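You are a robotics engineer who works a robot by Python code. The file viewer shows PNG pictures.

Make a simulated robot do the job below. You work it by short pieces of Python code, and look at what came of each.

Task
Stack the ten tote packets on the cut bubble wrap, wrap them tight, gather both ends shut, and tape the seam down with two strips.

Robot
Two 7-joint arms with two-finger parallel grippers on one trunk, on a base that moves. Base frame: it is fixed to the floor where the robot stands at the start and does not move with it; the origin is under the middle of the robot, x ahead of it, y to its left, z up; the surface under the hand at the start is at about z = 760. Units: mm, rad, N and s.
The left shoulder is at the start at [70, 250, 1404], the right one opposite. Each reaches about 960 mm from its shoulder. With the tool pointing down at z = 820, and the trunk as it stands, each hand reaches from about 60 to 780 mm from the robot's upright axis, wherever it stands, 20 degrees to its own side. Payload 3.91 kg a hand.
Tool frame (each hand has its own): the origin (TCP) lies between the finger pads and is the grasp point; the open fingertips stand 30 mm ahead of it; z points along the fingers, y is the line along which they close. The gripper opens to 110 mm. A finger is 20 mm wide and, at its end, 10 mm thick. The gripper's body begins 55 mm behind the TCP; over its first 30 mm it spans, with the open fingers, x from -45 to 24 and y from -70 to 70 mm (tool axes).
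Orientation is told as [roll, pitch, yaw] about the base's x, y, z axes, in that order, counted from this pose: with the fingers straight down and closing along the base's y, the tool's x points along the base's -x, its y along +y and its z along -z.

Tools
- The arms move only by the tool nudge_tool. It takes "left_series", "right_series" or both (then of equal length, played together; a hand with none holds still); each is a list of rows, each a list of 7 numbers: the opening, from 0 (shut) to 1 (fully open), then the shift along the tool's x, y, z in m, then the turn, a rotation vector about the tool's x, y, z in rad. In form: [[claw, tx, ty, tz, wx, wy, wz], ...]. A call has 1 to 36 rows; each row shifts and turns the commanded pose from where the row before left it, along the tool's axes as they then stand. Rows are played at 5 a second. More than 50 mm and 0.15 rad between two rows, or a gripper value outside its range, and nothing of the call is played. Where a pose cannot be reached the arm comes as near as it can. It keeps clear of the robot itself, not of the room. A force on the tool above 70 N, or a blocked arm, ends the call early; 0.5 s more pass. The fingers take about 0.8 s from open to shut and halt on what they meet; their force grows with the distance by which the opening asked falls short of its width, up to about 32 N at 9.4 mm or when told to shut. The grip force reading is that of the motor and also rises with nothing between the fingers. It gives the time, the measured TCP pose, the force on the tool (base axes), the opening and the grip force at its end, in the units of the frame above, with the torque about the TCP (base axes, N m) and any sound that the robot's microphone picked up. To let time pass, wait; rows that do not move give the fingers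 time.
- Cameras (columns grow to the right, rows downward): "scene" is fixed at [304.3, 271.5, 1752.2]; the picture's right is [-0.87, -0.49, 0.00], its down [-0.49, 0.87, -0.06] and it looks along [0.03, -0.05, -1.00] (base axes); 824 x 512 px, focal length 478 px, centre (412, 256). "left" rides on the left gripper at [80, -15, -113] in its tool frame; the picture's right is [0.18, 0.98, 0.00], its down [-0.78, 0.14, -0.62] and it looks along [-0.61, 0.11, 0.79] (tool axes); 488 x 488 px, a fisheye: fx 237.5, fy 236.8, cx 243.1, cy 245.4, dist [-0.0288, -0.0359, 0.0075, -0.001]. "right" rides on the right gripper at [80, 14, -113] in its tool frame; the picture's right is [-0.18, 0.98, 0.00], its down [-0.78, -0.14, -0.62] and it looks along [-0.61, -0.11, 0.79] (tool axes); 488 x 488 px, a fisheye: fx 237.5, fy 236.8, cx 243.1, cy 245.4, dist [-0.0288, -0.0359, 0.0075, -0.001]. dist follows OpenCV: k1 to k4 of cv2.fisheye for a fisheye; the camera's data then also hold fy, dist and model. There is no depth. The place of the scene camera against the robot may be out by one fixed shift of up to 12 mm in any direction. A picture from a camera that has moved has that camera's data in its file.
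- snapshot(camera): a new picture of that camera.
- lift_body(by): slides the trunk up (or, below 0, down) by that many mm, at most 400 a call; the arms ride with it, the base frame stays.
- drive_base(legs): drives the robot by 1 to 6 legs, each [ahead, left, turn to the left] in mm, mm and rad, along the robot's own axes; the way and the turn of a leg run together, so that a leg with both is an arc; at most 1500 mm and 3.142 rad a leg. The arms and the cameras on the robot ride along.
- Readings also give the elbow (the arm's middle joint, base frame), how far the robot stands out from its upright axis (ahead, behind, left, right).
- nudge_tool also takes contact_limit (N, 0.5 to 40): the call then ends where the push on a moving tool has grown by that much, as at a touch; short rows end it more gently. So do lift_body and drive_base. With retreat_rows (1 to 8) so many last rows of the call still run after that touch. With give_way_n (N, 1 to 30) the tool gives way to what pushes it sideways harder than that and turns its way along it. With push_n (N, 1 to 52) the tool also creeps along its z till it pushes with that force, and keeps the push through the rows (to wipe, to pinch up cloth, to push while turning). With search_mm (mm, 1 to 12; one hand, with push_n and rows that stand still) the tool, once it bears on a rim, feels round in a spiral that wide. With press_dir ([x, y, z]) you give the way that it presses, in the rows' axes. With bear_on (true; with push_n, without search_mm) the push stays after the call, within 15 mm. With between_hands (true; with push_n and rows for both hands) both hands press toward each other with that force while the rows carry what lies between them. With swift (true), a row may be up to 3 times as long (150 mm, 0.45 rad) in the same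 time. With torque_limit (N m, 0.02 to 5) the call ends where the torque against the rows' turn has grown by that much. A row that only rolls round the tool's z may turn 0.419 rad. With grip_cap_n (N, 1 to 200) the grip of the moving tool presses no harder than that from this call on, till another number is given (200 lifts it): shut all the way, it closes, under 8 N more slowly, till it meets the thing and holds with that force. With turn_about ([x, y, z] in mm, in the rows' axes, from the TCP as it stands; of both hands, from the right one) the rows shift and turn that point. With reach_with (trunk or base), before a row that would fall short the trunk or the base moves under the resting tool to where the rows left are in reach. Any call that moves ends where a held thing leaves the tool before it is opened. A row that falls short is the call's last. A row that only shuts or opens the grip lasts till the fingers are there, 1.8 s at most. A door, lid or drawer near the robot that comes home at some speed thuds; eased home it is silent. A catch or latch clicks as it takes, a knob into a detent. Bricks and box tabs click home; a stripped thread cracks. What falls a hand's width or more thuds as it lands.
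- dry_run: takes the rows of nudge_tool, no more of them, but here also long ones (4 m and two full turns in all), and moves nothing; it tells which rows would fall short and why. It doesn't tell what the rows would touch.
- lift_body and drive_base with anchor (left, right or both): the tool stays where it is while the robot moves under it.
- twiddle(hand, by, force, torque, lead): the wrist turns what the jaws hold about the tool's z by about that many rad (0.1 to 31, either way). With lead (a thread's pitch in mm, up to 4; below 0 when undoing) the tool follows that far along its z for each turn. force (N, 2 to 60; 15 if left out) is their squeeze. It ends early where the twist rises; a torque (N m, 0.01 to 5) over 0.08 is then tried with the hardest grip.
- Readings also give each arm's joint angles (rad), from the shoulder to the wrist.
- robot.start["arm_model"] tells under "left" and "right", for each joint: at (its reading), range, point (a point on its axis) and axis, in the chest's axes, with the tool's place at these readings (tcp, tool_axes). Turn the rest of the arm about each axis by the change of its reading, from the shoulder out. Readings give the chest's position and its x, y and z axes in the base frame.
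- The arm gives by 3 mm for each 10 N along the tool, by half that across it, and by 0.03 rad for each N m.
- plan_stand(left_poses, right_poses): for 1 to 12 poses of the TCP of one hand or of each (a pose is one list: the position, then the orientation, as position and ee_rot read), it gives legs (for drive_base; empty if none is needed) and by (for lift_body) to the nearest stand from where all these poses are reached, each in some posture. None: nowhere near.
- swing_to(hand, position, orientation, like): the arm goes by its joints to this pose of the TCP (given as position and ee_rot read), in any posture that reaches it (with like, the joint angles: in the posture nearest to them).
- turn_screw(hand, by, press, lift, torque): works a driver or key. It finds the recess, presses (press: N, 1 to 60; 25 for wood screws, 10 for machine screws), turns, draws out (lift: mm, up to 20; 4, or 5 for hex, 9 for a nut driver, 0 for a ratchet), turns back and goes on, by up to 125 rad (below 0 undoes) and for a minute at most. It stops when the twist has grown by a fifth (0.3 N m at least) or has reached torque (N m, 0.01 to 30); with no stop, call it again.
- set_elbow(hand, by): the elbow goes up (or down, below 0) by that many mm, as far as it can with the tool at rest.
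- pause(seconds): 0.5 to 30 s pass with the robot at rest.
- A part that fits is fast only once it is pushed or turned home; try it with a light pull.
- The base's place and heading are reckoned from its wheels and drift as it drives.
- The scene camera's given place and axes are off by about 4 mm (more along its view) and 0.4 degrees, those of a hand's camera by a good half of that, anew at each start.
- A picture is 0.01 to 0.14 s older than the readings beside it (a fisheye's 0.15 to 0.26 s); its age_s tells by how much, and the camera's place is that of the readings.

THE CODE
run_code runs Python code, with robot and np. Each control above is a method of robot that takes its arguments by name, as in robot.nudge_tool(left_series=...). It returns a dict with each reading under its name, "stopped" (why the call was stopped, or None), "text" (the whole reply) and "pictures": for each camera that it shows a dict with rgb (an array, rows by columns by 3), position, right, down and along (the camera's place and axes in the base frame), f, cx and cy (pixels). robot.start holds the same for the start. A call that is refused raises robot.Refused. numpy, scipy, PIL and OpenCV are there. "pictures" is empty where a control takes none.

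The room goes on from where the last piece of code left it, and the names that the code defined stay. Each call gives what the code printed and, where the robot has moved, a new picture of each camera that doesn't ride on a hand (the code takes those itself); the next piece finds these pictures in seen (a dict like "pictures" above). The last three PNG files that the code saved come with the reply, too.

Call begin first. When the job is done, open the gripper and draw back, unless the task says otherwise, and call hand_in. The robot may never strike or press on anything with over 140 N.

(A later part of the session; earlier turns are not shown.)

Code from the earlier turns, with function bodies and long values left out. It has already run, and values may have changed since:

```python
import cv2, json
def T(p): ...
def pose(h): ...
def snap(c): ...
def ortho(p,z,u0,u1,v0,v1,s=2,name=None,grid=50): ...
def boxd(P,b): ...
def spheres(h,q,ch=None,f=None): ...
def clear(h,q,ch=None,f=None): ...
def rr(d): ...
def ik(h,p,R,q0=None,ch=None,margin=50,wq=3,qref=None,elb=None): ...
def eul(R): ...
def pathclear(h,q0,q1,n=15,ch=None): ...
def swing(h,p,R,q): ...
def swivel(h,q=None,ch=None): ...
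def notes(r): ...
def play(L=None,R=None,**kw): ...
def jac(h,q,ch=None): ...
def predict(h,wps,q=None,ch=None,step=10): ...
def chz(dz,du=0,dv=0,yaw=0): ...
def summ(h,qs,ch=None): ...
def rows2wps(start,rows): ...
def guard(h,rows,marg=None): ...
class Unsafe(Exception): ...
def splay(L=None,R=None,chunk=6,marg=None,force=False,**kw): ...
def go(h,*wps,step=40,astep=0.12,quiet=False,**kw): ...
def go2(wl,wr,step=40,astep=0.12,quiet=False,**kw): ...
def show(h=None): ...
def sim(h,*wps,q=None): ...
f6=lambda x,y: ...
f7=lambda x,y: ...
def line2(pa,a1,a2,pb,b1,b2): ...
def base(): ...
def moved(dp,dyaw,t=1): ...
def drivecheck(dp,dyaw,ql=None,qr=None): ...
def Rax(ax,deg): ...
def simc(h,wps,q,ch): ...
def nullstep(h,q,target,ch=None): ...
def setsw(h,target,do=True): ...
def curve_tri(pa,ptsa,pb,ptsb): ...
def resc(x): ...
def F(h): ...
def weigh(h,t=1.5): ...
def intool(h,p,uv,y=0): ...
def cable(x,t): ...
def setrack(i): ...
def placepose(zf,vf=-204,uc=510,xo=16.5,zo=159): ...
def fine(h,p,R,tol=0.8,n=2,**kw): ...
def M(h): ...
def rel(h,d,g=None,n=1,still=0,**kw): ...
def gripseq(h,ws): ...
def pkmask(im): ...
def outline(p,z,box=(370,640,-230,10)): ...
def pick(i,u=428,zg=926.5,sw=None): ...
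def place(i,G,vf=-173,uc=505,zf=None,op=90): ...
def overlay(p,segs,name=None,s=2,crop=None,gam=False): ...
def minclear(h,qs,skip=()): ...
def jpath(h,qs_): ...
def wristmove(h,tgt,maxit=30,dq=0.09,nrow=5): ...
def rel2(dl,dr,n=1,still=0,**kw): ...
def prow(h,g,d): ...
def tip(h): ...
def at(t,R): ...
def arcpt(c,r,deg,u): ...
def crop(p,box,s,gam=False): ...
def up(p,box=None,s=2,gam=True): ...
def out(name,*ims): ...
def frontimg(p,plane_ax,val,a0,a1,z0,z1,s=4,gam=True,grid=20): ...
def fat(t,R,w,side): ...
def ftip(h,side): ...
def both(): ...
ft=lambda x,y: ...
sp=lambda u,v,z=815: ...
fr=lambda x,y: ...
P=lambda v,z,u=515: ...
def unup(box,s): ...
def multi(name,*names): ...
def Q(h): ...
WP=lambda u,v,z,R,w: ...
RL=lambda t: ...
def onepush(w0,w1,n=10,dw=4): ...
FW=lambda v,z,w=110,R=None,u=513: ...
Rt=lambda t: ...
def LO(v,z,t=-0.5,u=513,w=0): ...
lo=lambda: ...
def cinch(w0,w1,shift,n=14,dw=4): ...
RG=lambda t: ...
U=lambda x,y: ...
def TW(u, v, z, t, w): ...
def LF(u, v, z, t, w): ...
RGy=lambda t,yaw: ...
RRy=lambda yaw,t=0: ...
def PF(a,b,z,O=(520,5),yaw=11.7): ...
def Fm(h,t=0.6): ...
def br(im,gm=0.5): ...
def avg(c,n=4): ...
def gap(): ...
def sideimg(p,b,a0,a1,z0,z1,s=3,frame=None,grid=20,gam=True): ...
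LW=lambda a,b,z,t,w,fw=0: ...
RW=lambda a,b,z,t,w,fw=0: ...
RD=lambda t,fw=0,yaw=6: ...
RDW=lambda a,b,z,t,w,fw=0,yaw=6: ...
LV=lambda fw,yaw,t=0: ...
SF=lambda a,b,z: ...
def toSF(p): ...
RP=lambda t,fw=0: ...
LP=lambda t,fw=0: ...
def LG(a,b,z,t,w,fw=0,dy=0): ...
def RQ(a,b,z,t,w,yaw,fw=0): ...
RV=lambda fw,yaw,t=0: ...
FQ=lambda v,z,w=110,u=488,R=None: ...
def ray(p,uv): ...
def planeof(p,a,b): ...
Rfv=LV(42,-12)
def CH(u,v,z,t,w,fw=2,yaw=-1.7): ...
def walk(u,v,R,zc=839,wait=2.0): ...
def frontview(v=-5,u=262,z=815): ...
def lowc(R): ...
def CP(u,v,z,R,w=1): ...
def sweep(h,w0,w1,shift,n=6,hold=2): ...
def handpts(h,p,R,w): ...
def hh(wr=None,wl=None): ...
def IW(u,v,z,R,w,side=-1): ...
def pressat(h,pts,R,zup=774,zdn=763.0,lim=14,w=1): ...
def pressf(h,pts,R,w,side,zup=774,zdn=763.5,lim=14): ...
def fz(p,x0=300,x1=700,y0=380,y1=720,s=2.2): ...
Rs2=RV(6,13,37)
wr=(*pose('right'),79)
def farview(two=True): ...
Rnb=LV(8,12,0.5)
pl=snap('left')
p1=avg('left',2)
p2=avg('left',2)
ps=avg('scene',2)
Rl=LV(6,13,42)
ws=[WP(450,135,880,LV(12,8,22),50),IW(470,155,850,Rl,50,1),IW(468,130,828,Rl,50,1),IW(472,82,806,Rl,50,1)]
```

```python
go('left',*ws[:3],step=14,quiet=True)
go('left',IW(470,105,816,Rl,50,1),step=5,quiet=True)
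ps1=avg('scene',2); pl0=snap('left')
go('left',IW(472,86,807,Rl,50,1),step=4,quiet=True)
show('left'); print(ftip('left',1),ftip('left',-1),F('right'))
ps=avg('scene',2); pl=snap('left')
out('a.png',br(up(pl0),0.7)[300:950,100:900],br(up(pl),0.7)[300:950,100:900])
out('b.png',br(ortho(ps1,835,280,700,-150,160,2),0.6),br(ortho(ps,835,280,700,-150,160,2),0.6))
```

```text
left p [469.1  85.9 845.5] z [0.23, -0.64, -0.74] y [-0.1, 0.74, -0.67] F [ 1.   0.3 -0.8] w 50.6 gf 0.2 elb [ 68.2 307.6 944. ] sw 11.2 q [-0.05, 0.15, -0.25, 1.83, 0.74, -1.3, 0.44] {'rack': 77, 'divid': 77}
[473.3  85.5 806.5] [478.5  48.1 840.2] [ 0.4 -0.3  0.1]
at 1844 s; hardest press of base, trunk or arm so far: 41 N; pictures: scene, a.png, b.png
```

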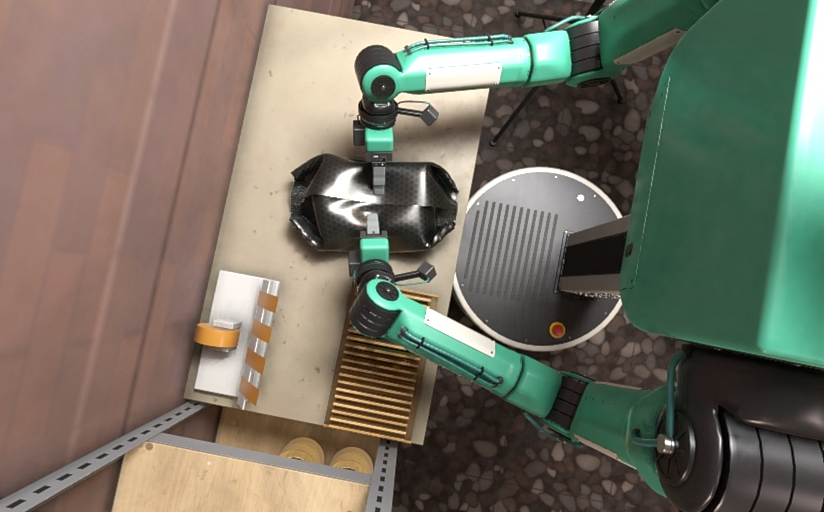

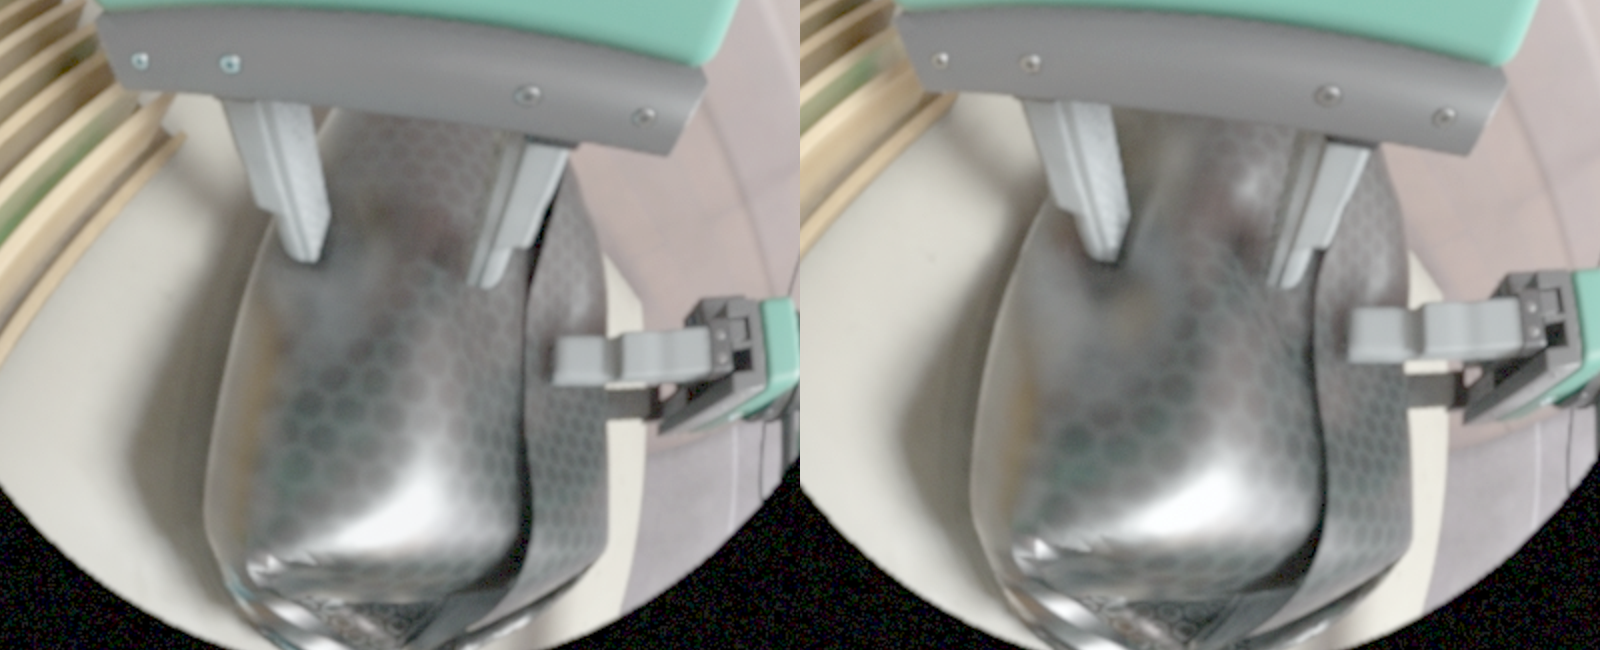

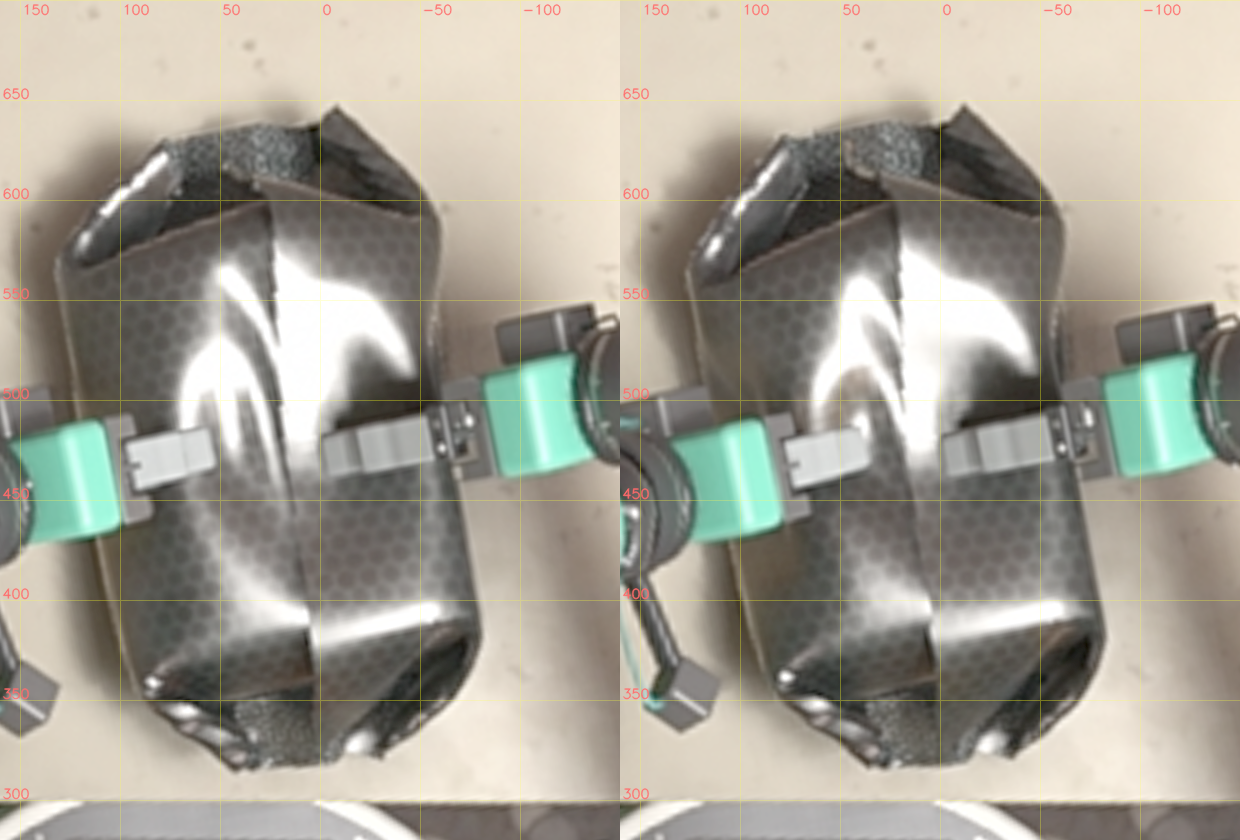

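```python
Rw=LV(6,13,22)
go('left',IW(470,115,830,Rl,50,1),WP(466,100,860,LV(6,13,32),0),WP(464,70,850,Rw,0),step=10,astep=0.08,quiet=True)
print(hh(wr,WP(473,34,838,Rw,0)))
go('left',WP(464,68,836,Rw,0),step=2,quiet=True,contact_limit=2)
print(tip('left'),F('left'))
ps=avg('scene',2); pl=snap('left')
out('a.png',br(up(pl),0.7)[300:950,100:900],br(ortho(ps,835,280,700,-150,160,1.6),0.6))
```

```text
16
NOTE: ["stopped in row 3 (left hand): the force on the tool changed by as much as was asked; the commanded pose now lies on the row's line, as far along as the tool got"]
[464.4  70.1 838.4] [0.2 0.5 1.6]
at 1850 s; hardest press of base, trunk or arm so far: 41 N; pictures: scene, a.png
```

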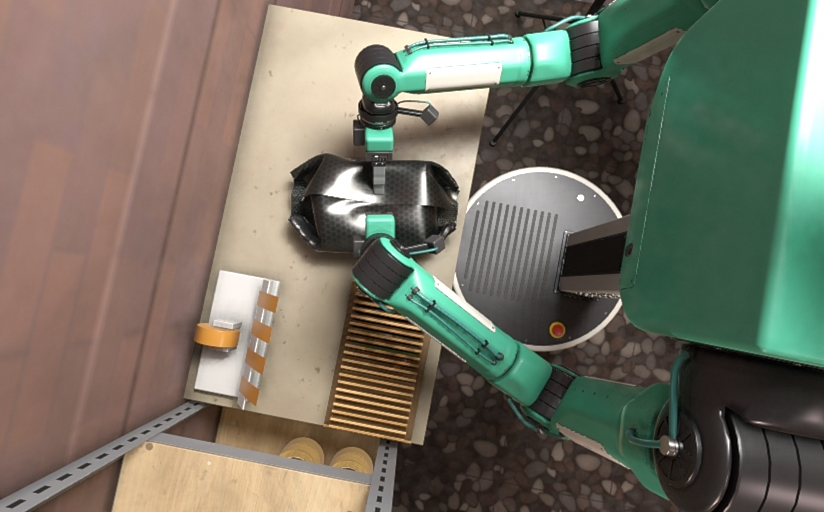

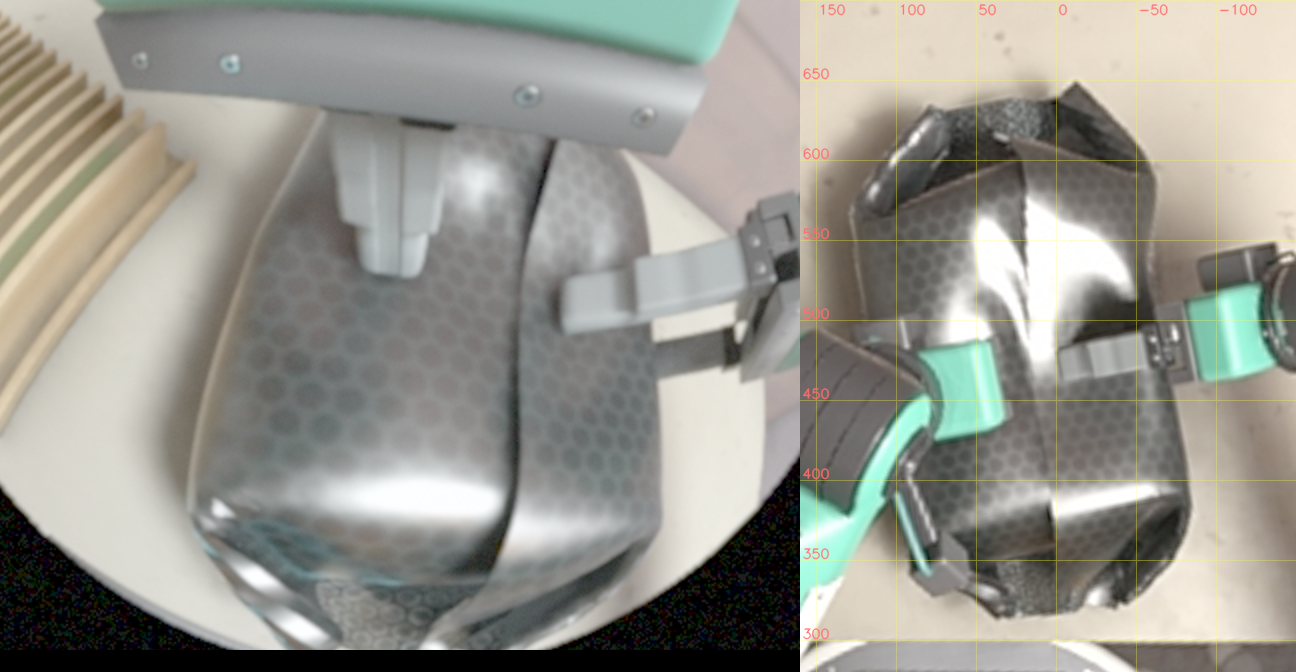

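```python
rel('left',(7,-28,-0.4),n=4)
print(tip('left'),F('left'),F('right'))
pl0=snap('left'); ps1=snap('scene')
rel('left',(0,0,4),n=1,still=1)
ps=avg('scene',2); pl=snap('left')
out('a.png',br(up(pl0),0.7)[300:950,100:900],br(up(pl),0.7)[300:950,100:900])
out('b.png',br(ortho(ps1,835,280,700,-150,160,2),0.6),br(ortho(ps,835,280,700,-150,160,2),0.6))
```

```text
[469.6  43.3 839. ] [0.4 2.6 3.7] [ 0.2 -3.8  0.2]
at 1852 s; hardest press of base, trunk or arm so far: 41 N; pictures: scene, a.png, b.png
```

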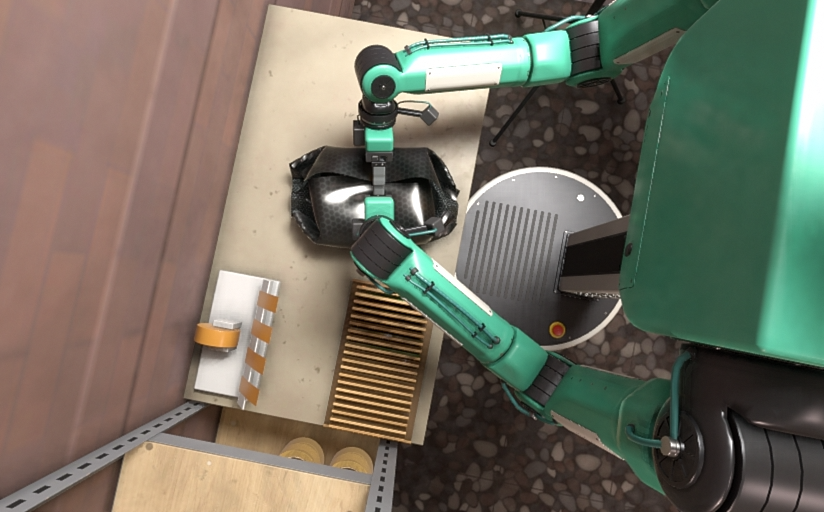

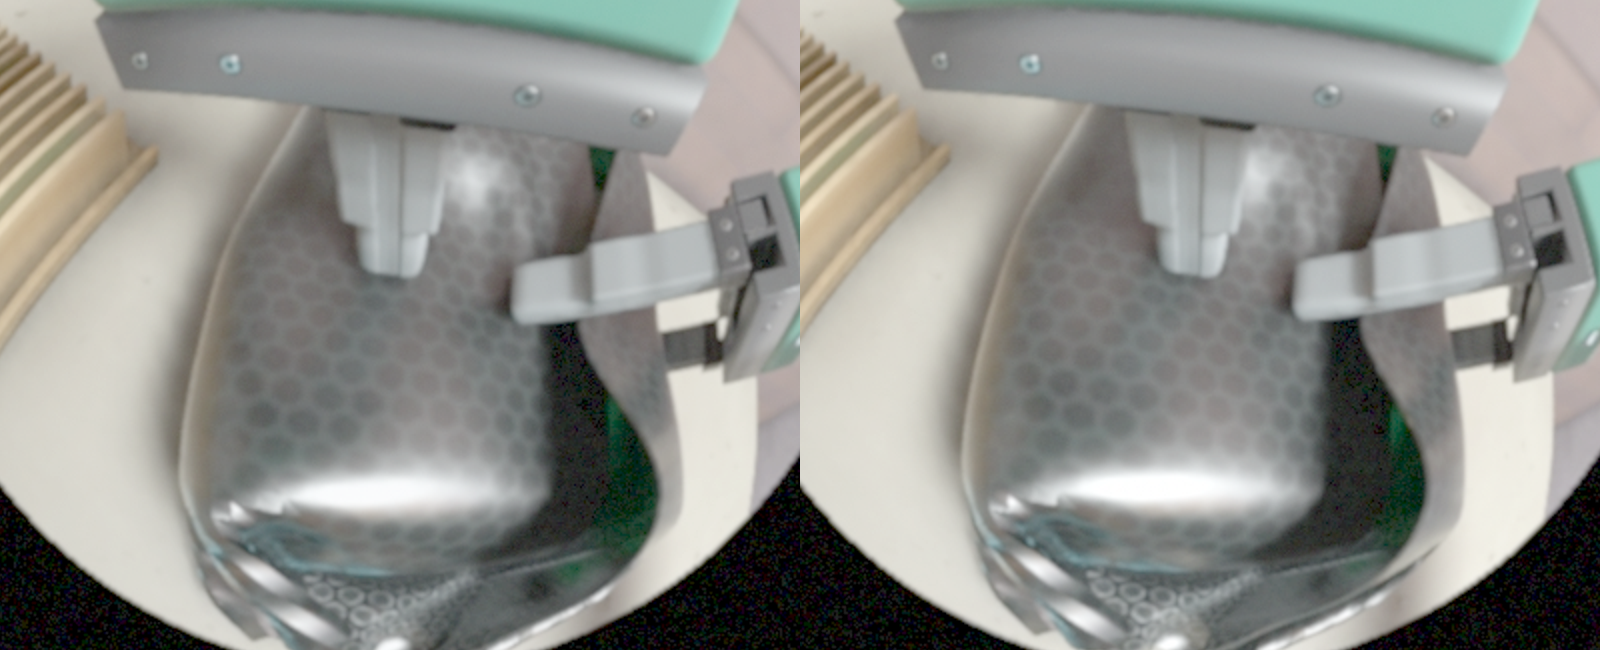

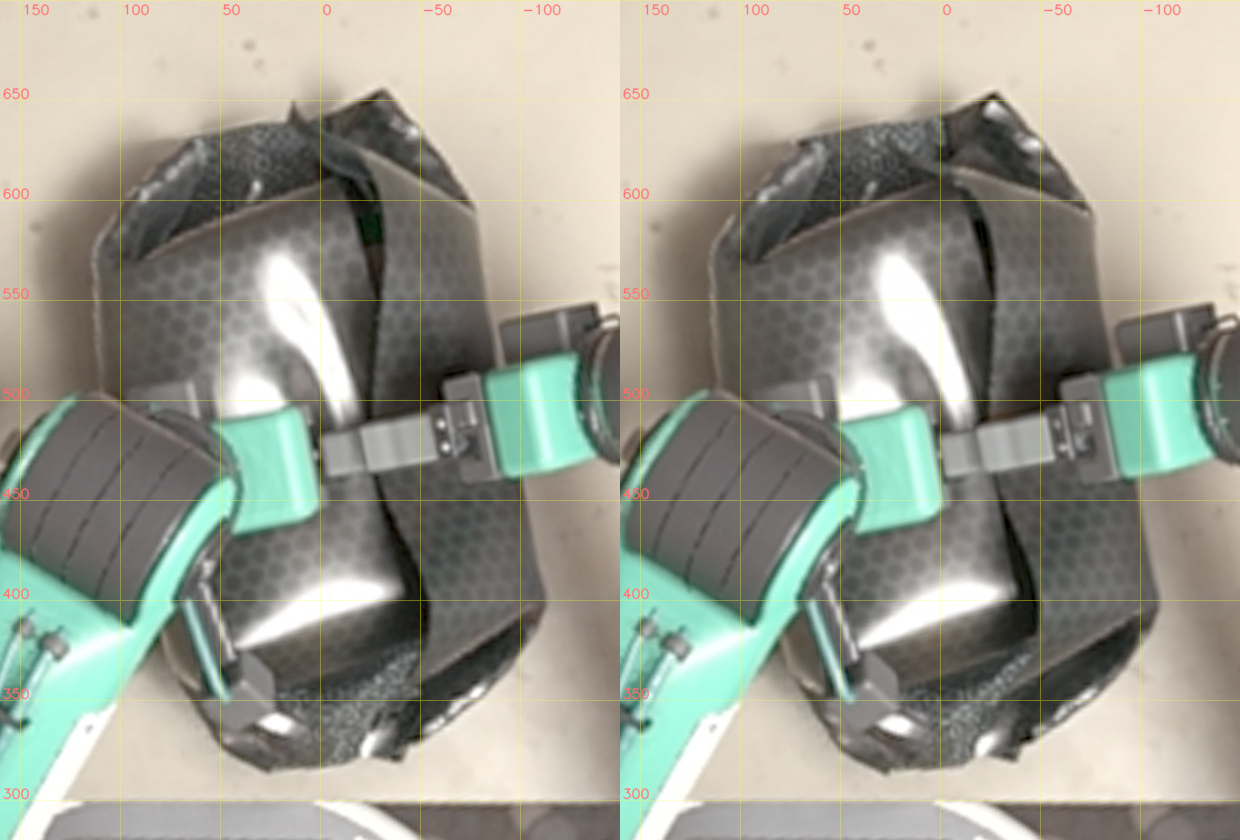

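```python
Rl=LV(6,13,42)
go('left',WP(468,60,856,Rw,0),WP(472,115,858,LV(6,13,34),0),step=12,astep=0.08,quiet=True)
go('left',IW(478,135,822,Rl,50,1),IW(480,126,806,Rl,58,1),step=8,astep=0.08,quiet=True)
print(ftip('left',1),ftip('left',-1))
pl0=snap('left')
go('left',IW(483,100,804,Rl,58,1),step=5,quiet=True)
ps=avg('scene',2); pl=snap('left')
out('a.png',br(up(pl0),0.7)[300:950,100:900],br(up(pl),0.7)[300:950,100:900])
out('b.png',br(ortho(ps,835,280,700,-150,160,2),0.6))
```

```text
[478.9 126.  805.9] [485.   82.9 844.4]
at 1858 s; hardest press of base, trunk or arm so far: 41 N; pictures: scene, a.png, b.png
```

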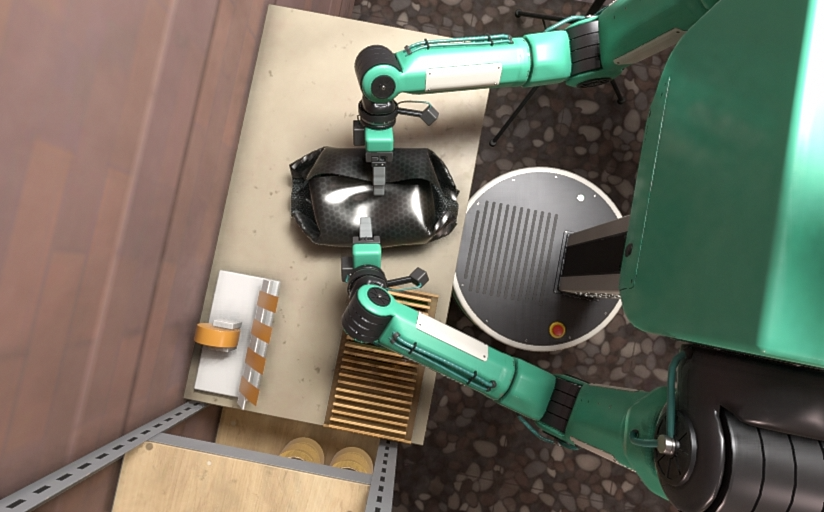

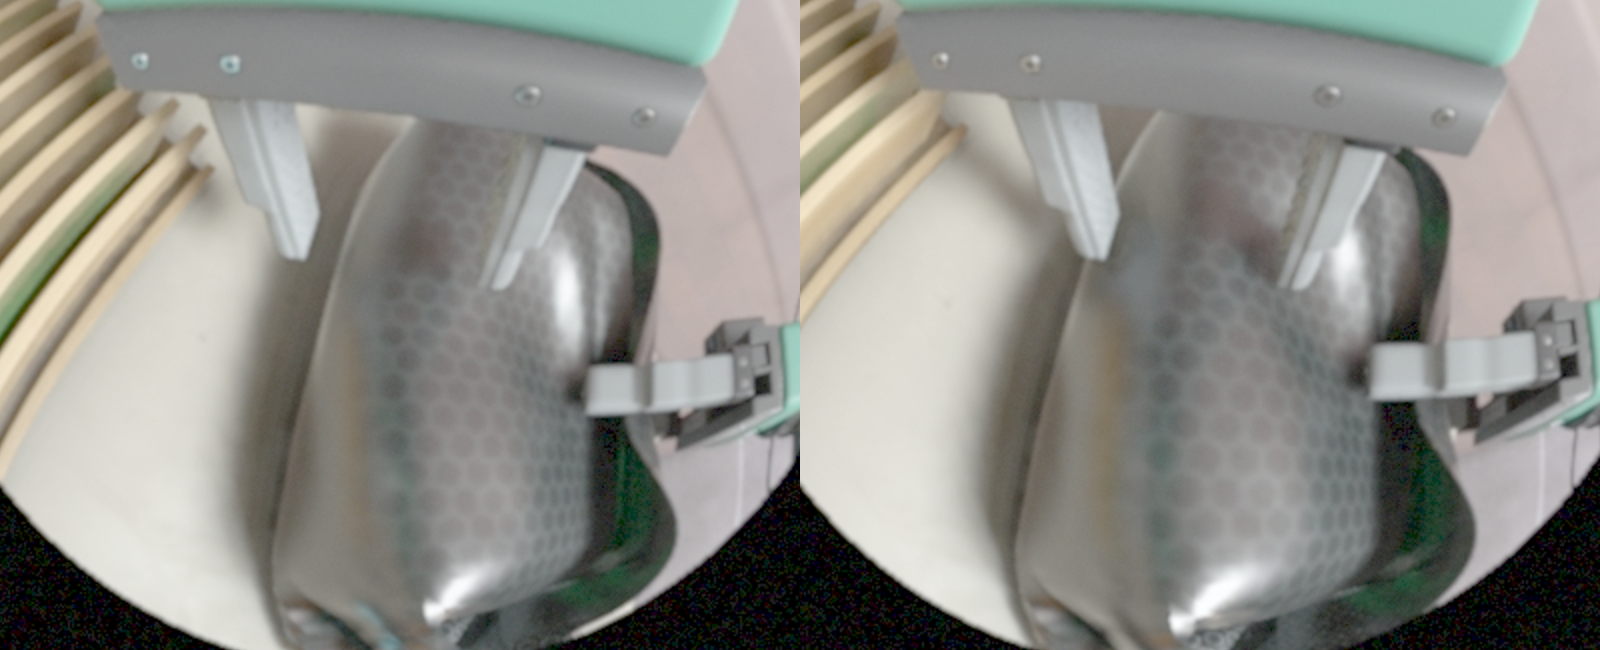

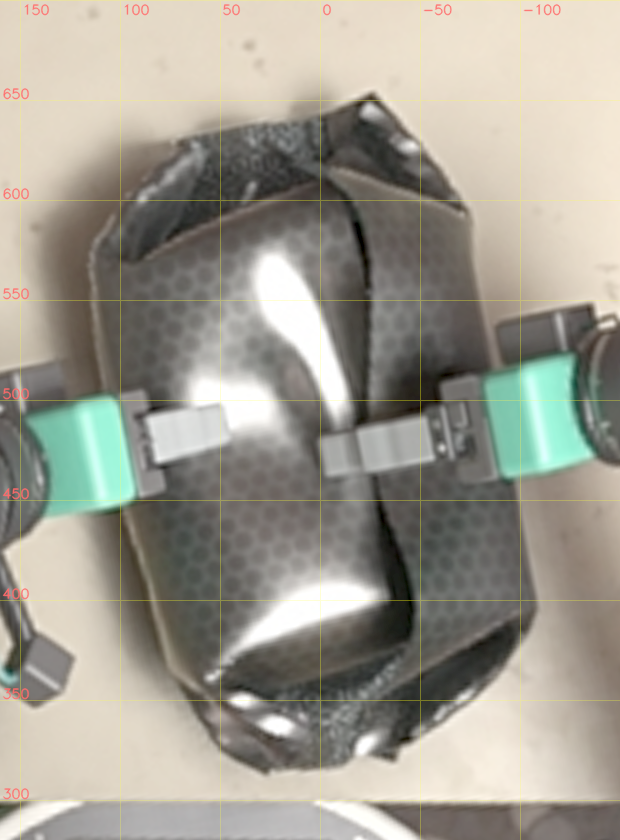

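```python
go('right',IW(479,-30,885,Rs2,79,1),IW(481,-42,912,Rs2,79,1),step=8,quiet=True)
ps=avg('scene',2); pl=snap('left'); pr=snap('right')
out('a.png',br(up(pl),0.7)[300:950,100:950],br(up(pr),0.7)[300:950,0:900])
out('b.png',br(ortho(ps,835,280,700,-150,160,2),0.6))
show('right')
```

```text
right p [492.2 -90.5 913.5] z [-0.06, 0.6, -0.79] y [-0.24, 0.76, 0.6] F [ 0.1 -0.   0.1] w 79.2 gf 0.0 elb [ 164.6 -319.3  956.5] sw 15.5 q [0.19, 0.18, -0.28, 1.79, 0.88, -1.7, 0.23] {'soft': 59}
at 1861 s; hardest press of base, trunk or arm so far: 41 N; pictures: scene, a.png, b.png
```

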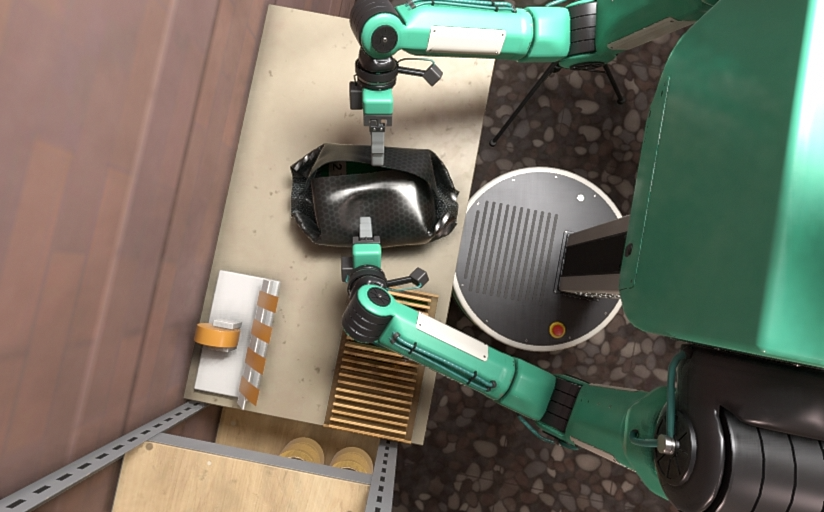

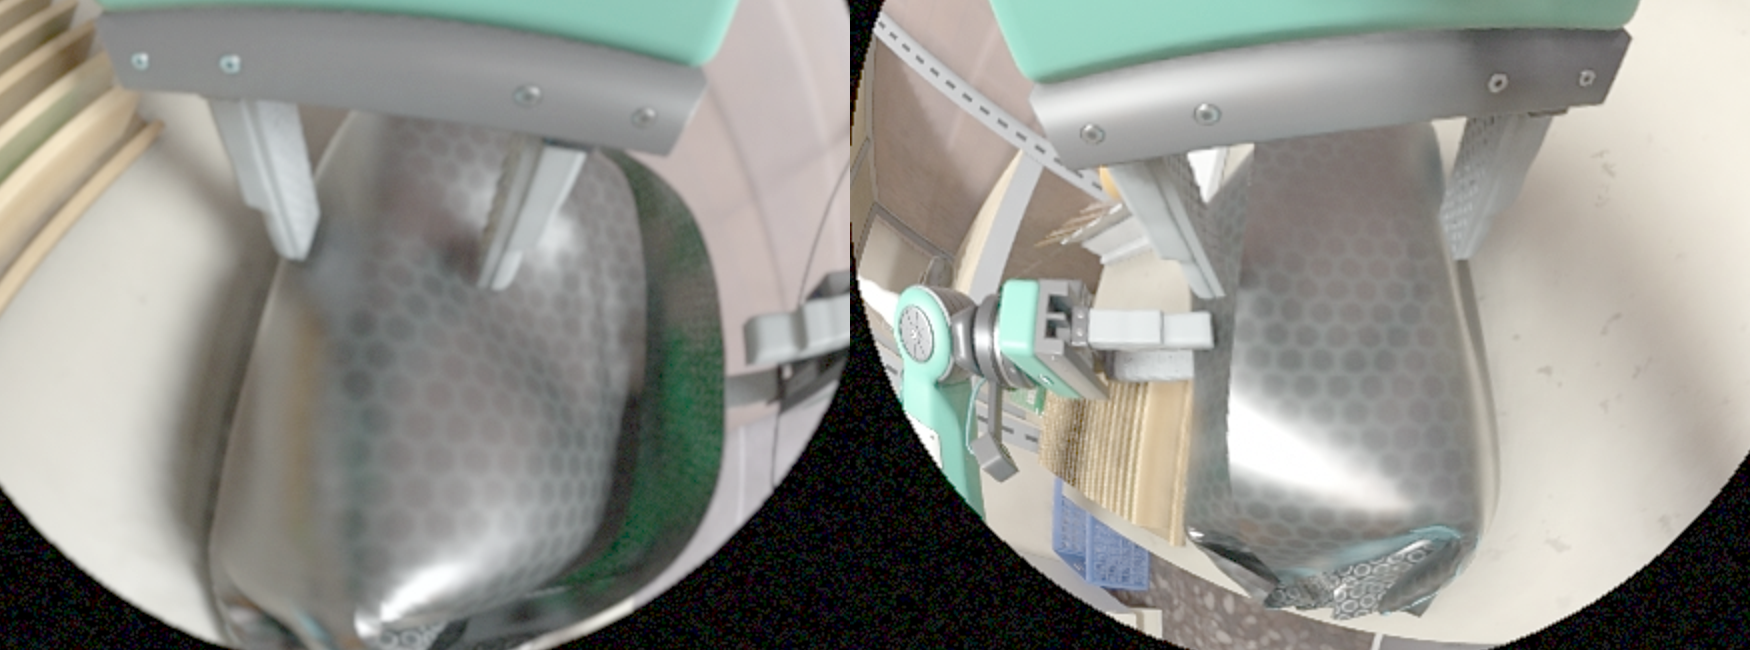

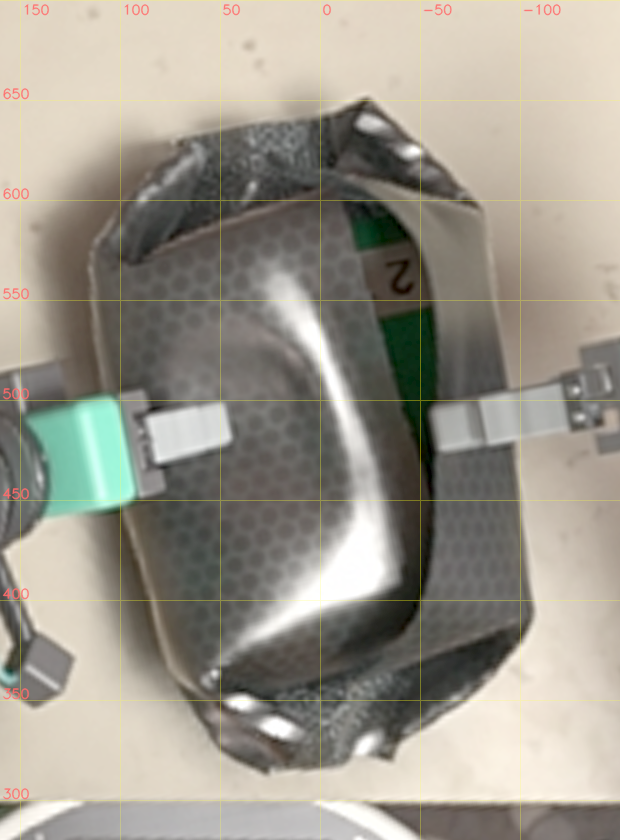

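```python
Rh=RV(12,14,25)
go('right',IW(481,-42,925,Rs2,79,1),step=10,quiet=True)
go('right',WP(470,-35,925,Rh,0),step=8,astep=0.06,quiet=True); gripseq('right',[0,0])
print(hh(WP(470,-22,876,Rh,0),(*pose('left'),58)))
go('right',WP(470,-22,900,Rh,0),WP(470,-24,876,Rh,0),WP(480,-70,868,Rh,0),WP(487,-105,860,RV(12,14,32),0),step=8,astep=0.06,quiet=True)
ps=avg('scene',2); pr=avg('right',2)
out('a.png',br(up(pr),0.7)[300:976,100:900],br(ortho(ps,831,280,700,-180,160,2),0.6))
show('right')
```

```text
64
right p [ 484.4 -120.5  884.3] z [0.04, 0.55, -0.83] y [-0.31, 0.8, 0.51] F [ 0.  -0.2 -0.3] w 0.0 gf 24.7 elb [ 135.8 -350.9  958.1] sw 21.0 q [0.12, 0.27, -0.31, 1.83, 0.83, -1.57, 0.15] {'soft': 26}
at 1871 s; hardest press of base, trunk or arm so far: 41 N; pictures: scene, a.png
```

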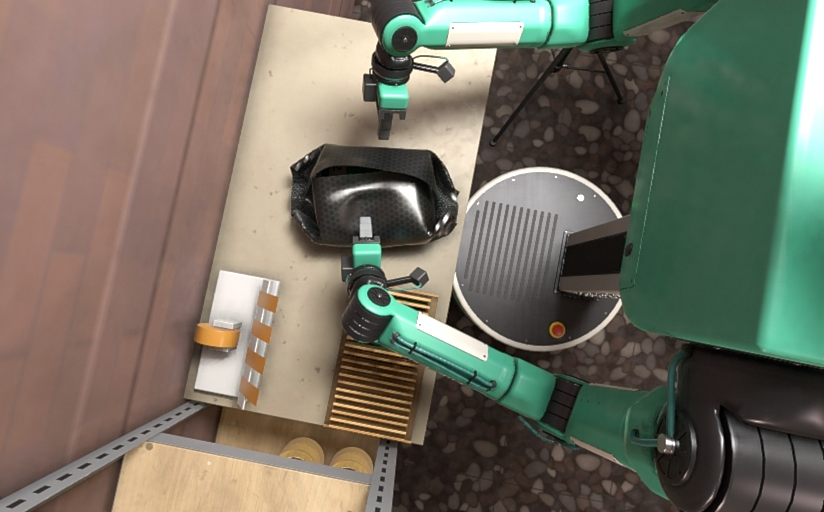

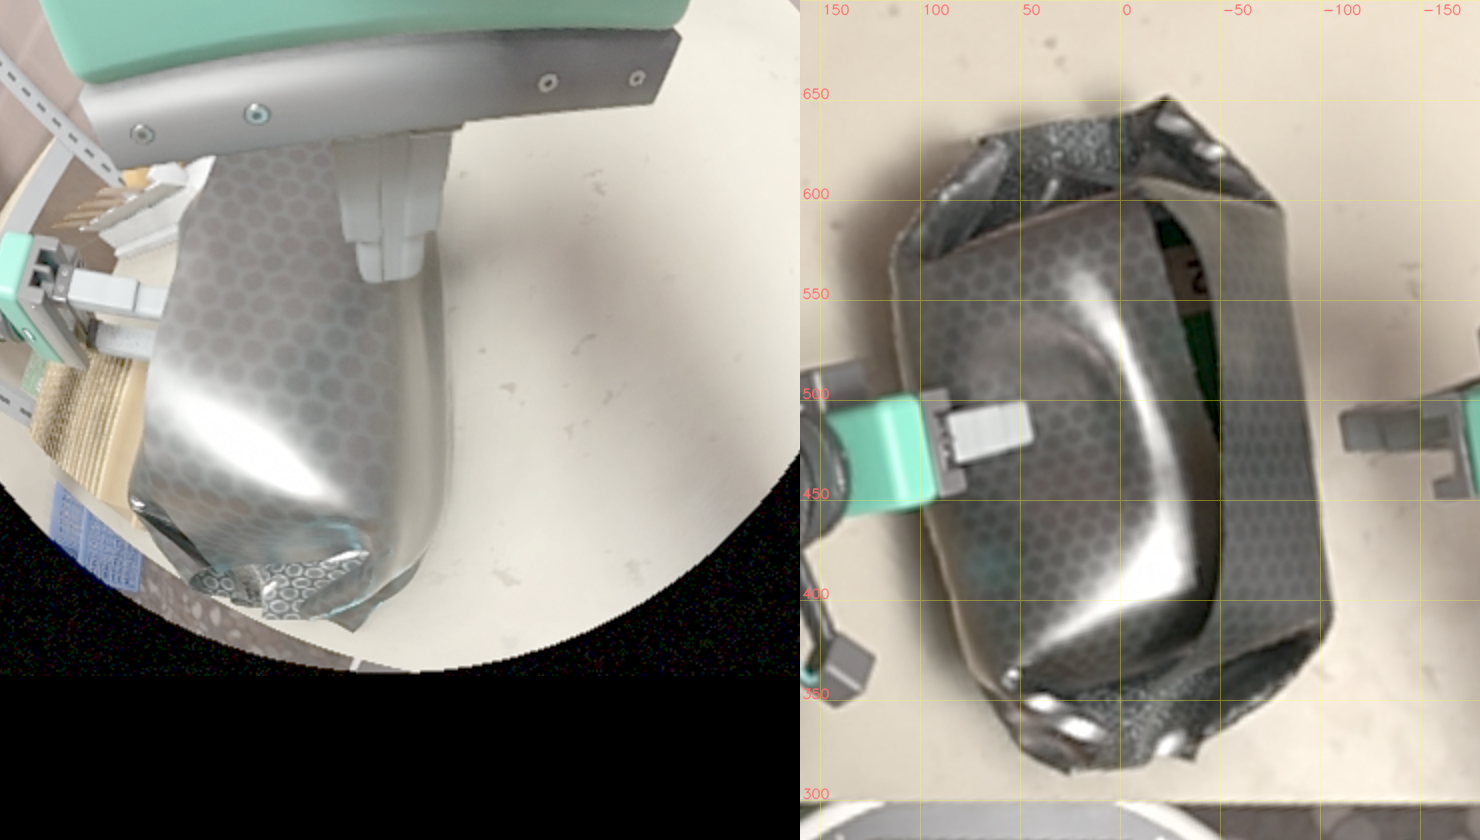

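```python
setsw('right',5)
Rh=RV(12,14,15)
ws=[WP(510,-90,905,Rh,0),WP(522,-4,905,Rh,0),WP(524,-4,856,Rh,0),WP(532,-45,853,Rh,0),WP(538,-85,858,RV(12,14,25),0)]
print([hh(w,(*pose('left'),58)) for w in ws]); sim('right',*ws)
```

```text
right swivel 10.1 dz -14.9
[139, 70, 45, 87, 128]
right {'soft': 54, 'soft2': 89} lim [1.24, 0.38, 2.09, 0.62, 2.15, 0.2, 2.7] q [0.23, 0.11, -0.28, 1.69, 0.59, -1.64, 0.09] elb [ 177.4 -288.3  957.9] 10.9
at 1872 s; hardest press of base, trunk or arm so far: 41 N; pictures: scene
```

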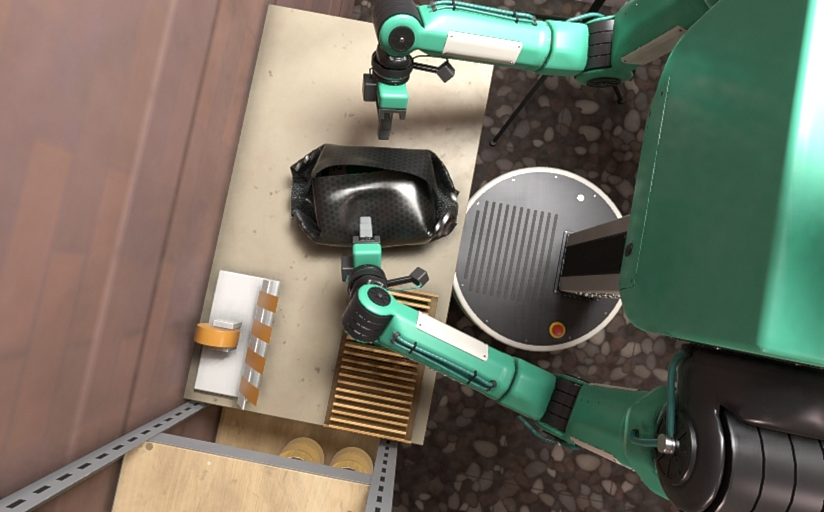

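```python
ws=[WP(480,-90,900,Rh,0),WP(452,-14,900,Rh,0),WP(452,-12,853,Rh,0),WP(460,-50,850,Rh,0),WP(468,-92,852,RV(10,14,22),0)]
c=[hh(w,(*pose('left'),58)) for w in ws]; print(c); sim('right',*ws)
assert min(c)>15
go('right',*ws[:2],step=20,quiet=True); go('right',*ws[2:],step=7,astep=0.06,quiet=True)
ps=avg('scene',2); pr=avg('right',2)
out('a.png',br(up(pr),0.7)[300:976,100:900],br(ortho(ps,831,280,700,-180,160,2),0.6))
show('right')
```

```text
[133, 73, 49, 82, 123]
right {'soft': 50, 'soft2': 89} lim [1.23, 0.42, 2.06, 0.53, 2.15, 0.2, 2.67] q [0.08, 0.14, -0.31, 1.88, 0.53, -1.69, 0.17] elb [ 120.  -302.5  947.6] 11.4
right p [ 468.6 -105.2  880.8] z [0.07, 0.4, -0.91] y [-0.29, 0.89, 0.37] F [-0.  -0.1 -0.8] w 0.0 gf 24.7 elb [ 120.1 -302.6  947.1] sw 11.4 q [0.08, 0.14, -0.3, 1.9, 0.53, -1.69, 0.17] {'soft': 49}
at 1880 s; hardest press of base, trunk or arm so far: 41 N; pictures: scene, a.png
```

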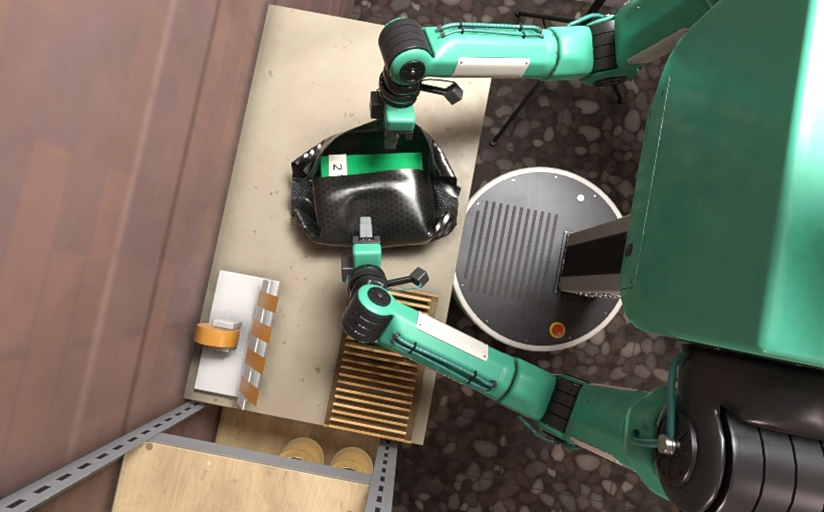

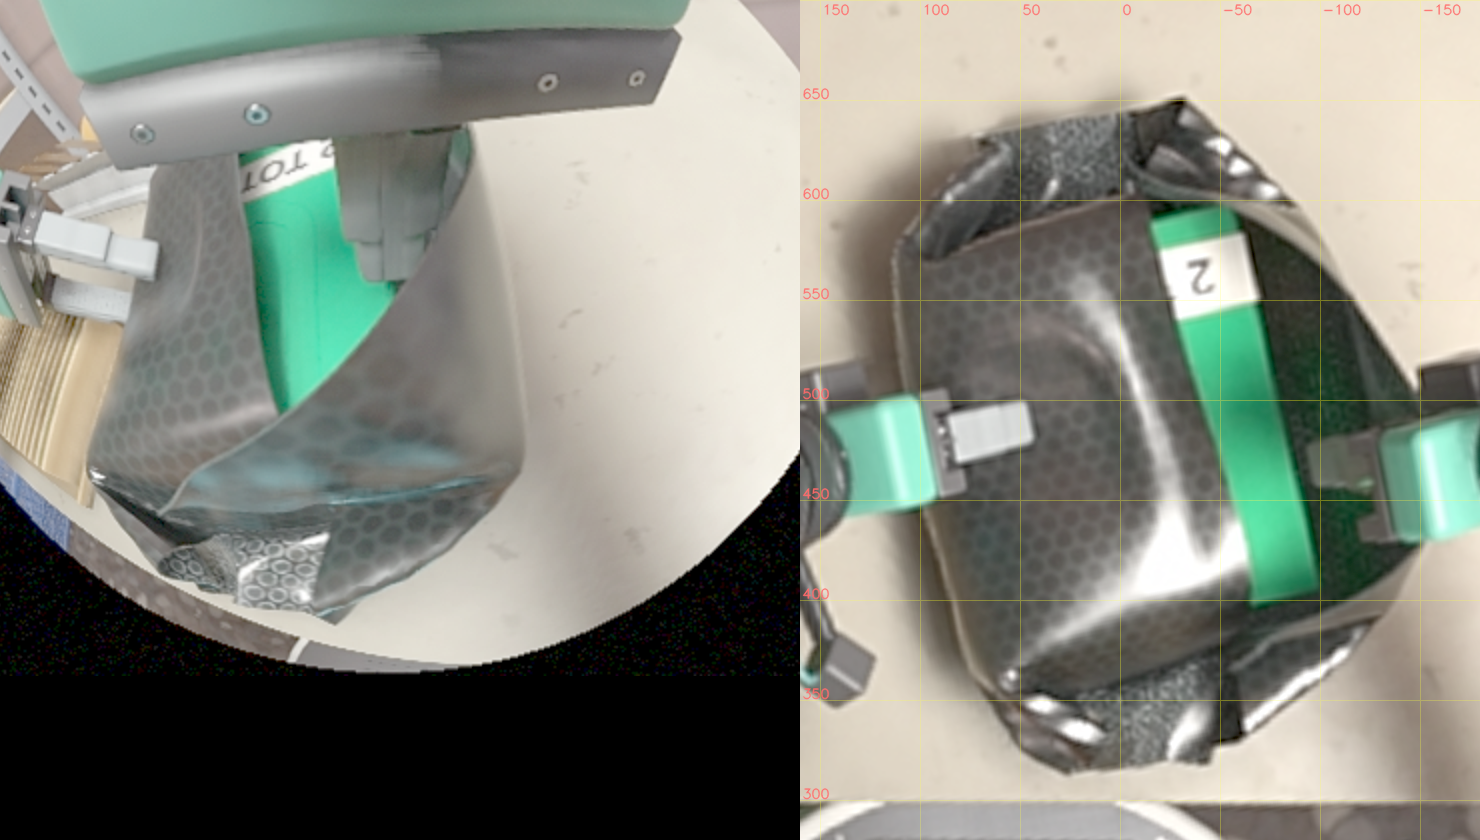

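```python
Rv=RV(6,10,48)
sim('right',WP(480,-95,848,Rv,0))
go('right',WP(480,-95,848,Rv,0),step=5,astep=0.06,quiet=True)
ps=avg('scene',2); pr=avg('right',2)
out('a.png',br(up(pr),0.7)[300:976,100:900],br(ortho(ps,831,280,700,-180,160,2),0.6))
show('right')
```

```text
right {'soft': 49, 'soft2': 90, 'cable': 106} lim [1.23, 0.5, 2.26, 0.62, 1.9, 0.32, 2.84] q [0.1, 0.1, -0.08, 1.67, 0.96, -1.68, 0.01] elb [ 127.3 -290.6  945.9] 7.9
right p [ 481.2 -116.8  868.1] z [-0.06, 0.74, -0.67] y [-0.19, 0.65, 0.74] F [0.2 0.8 0.8] w 0.0 gf 24.7 elb [ 125.2 -289.5  946. ] sw 8.4 q [0.09, 0.11, -0.09, 1.68, 0.97, -1.68, 0.01] {'soft': 60}
at 1885 s; hardest press of base, trunk or arm so far: 41 N; pictures: scene, a.png
```

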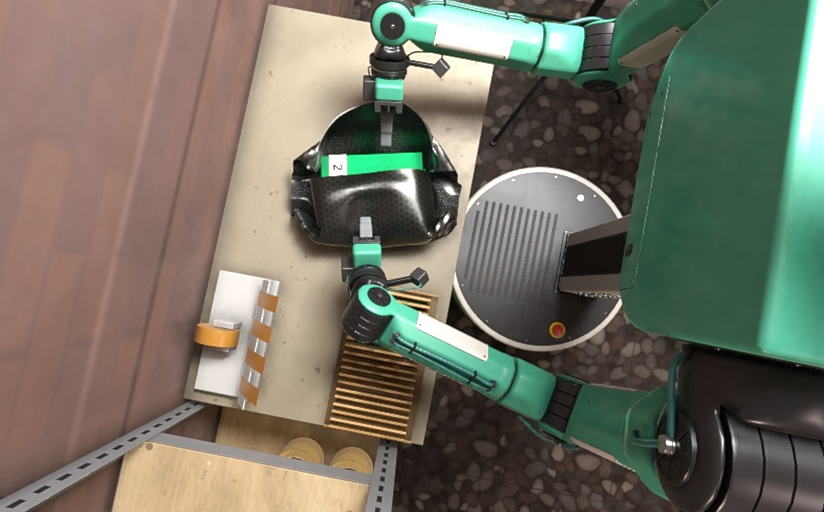

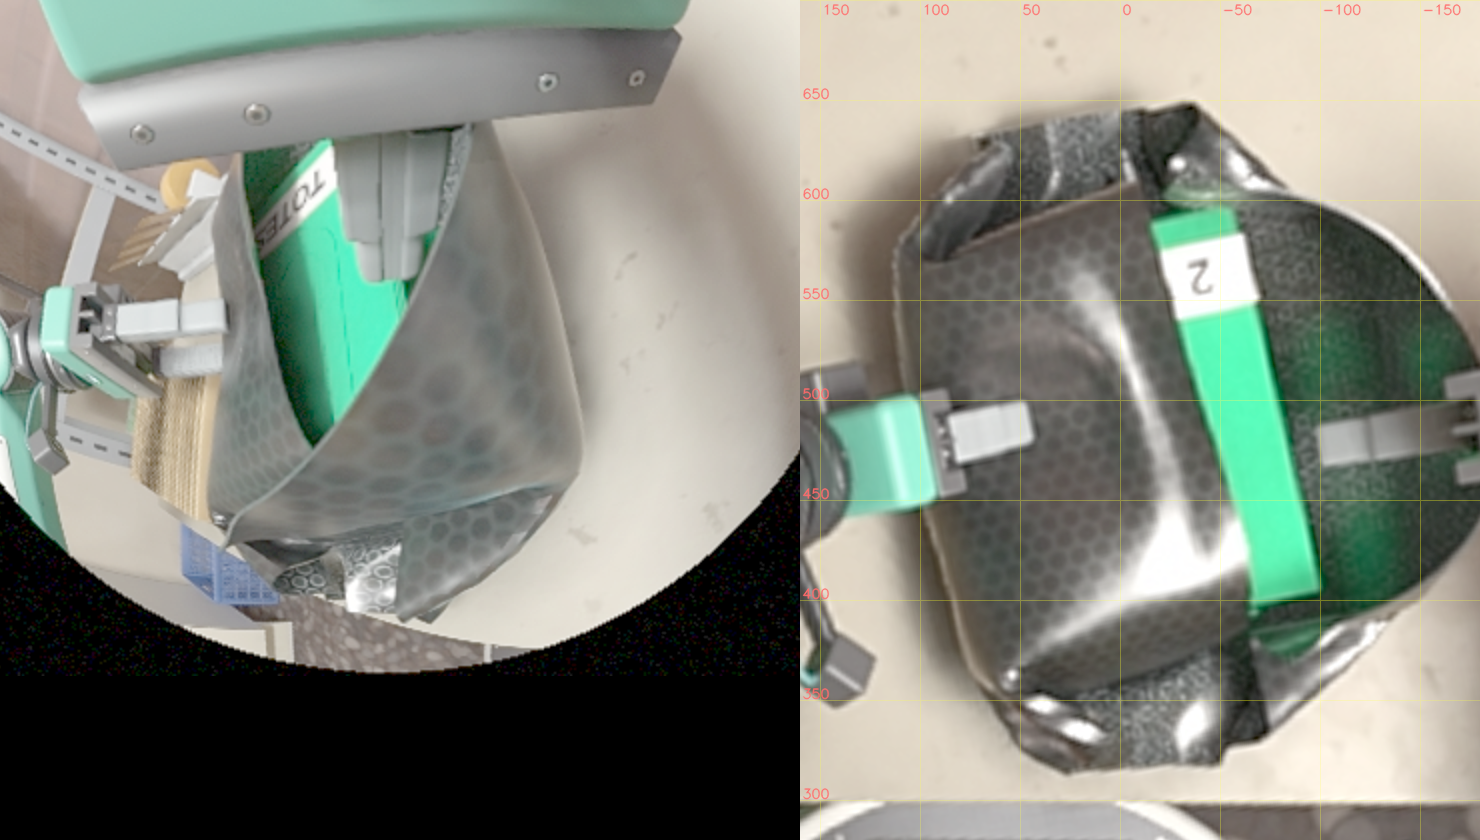

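```python
go('right',IW(481,-100,843,Rv,30,-1),IW(482,-102,841,Rv,56,-1),step=3,astep=0.06,quiet=True)
rel('right',(0,0,0),still=2)
ps=avg('scene',2); pr=avg('right',3)
a=br(up(pr),0.8)[400:850,300:750]
out('a.png',cv2.resize(a,None,fx=2,fy=2,interpolation=cv2.INTER_CUBIC),br(ortho(ps,831,280,700,-180,160,2),0.6))
show('right')
```

```text
right p [ 479.2 -106.7  881.7] z [-0.06, 0.74, -0.67] y [-0.19, 0.65, 0.74] F [ 0.3 -0.7 -1. ] w 55.8 gf 0.0 elb [ 125.1 -286.1  946.9] sw 7.7 q [0.09, 0.1, -0.1, 1.71, 0.96, -1.7, 0.05] {'soft': 63}
at 1888 s; hardest press of base, trunk or arm so far: 41 N; pictures: scene, a.png
```

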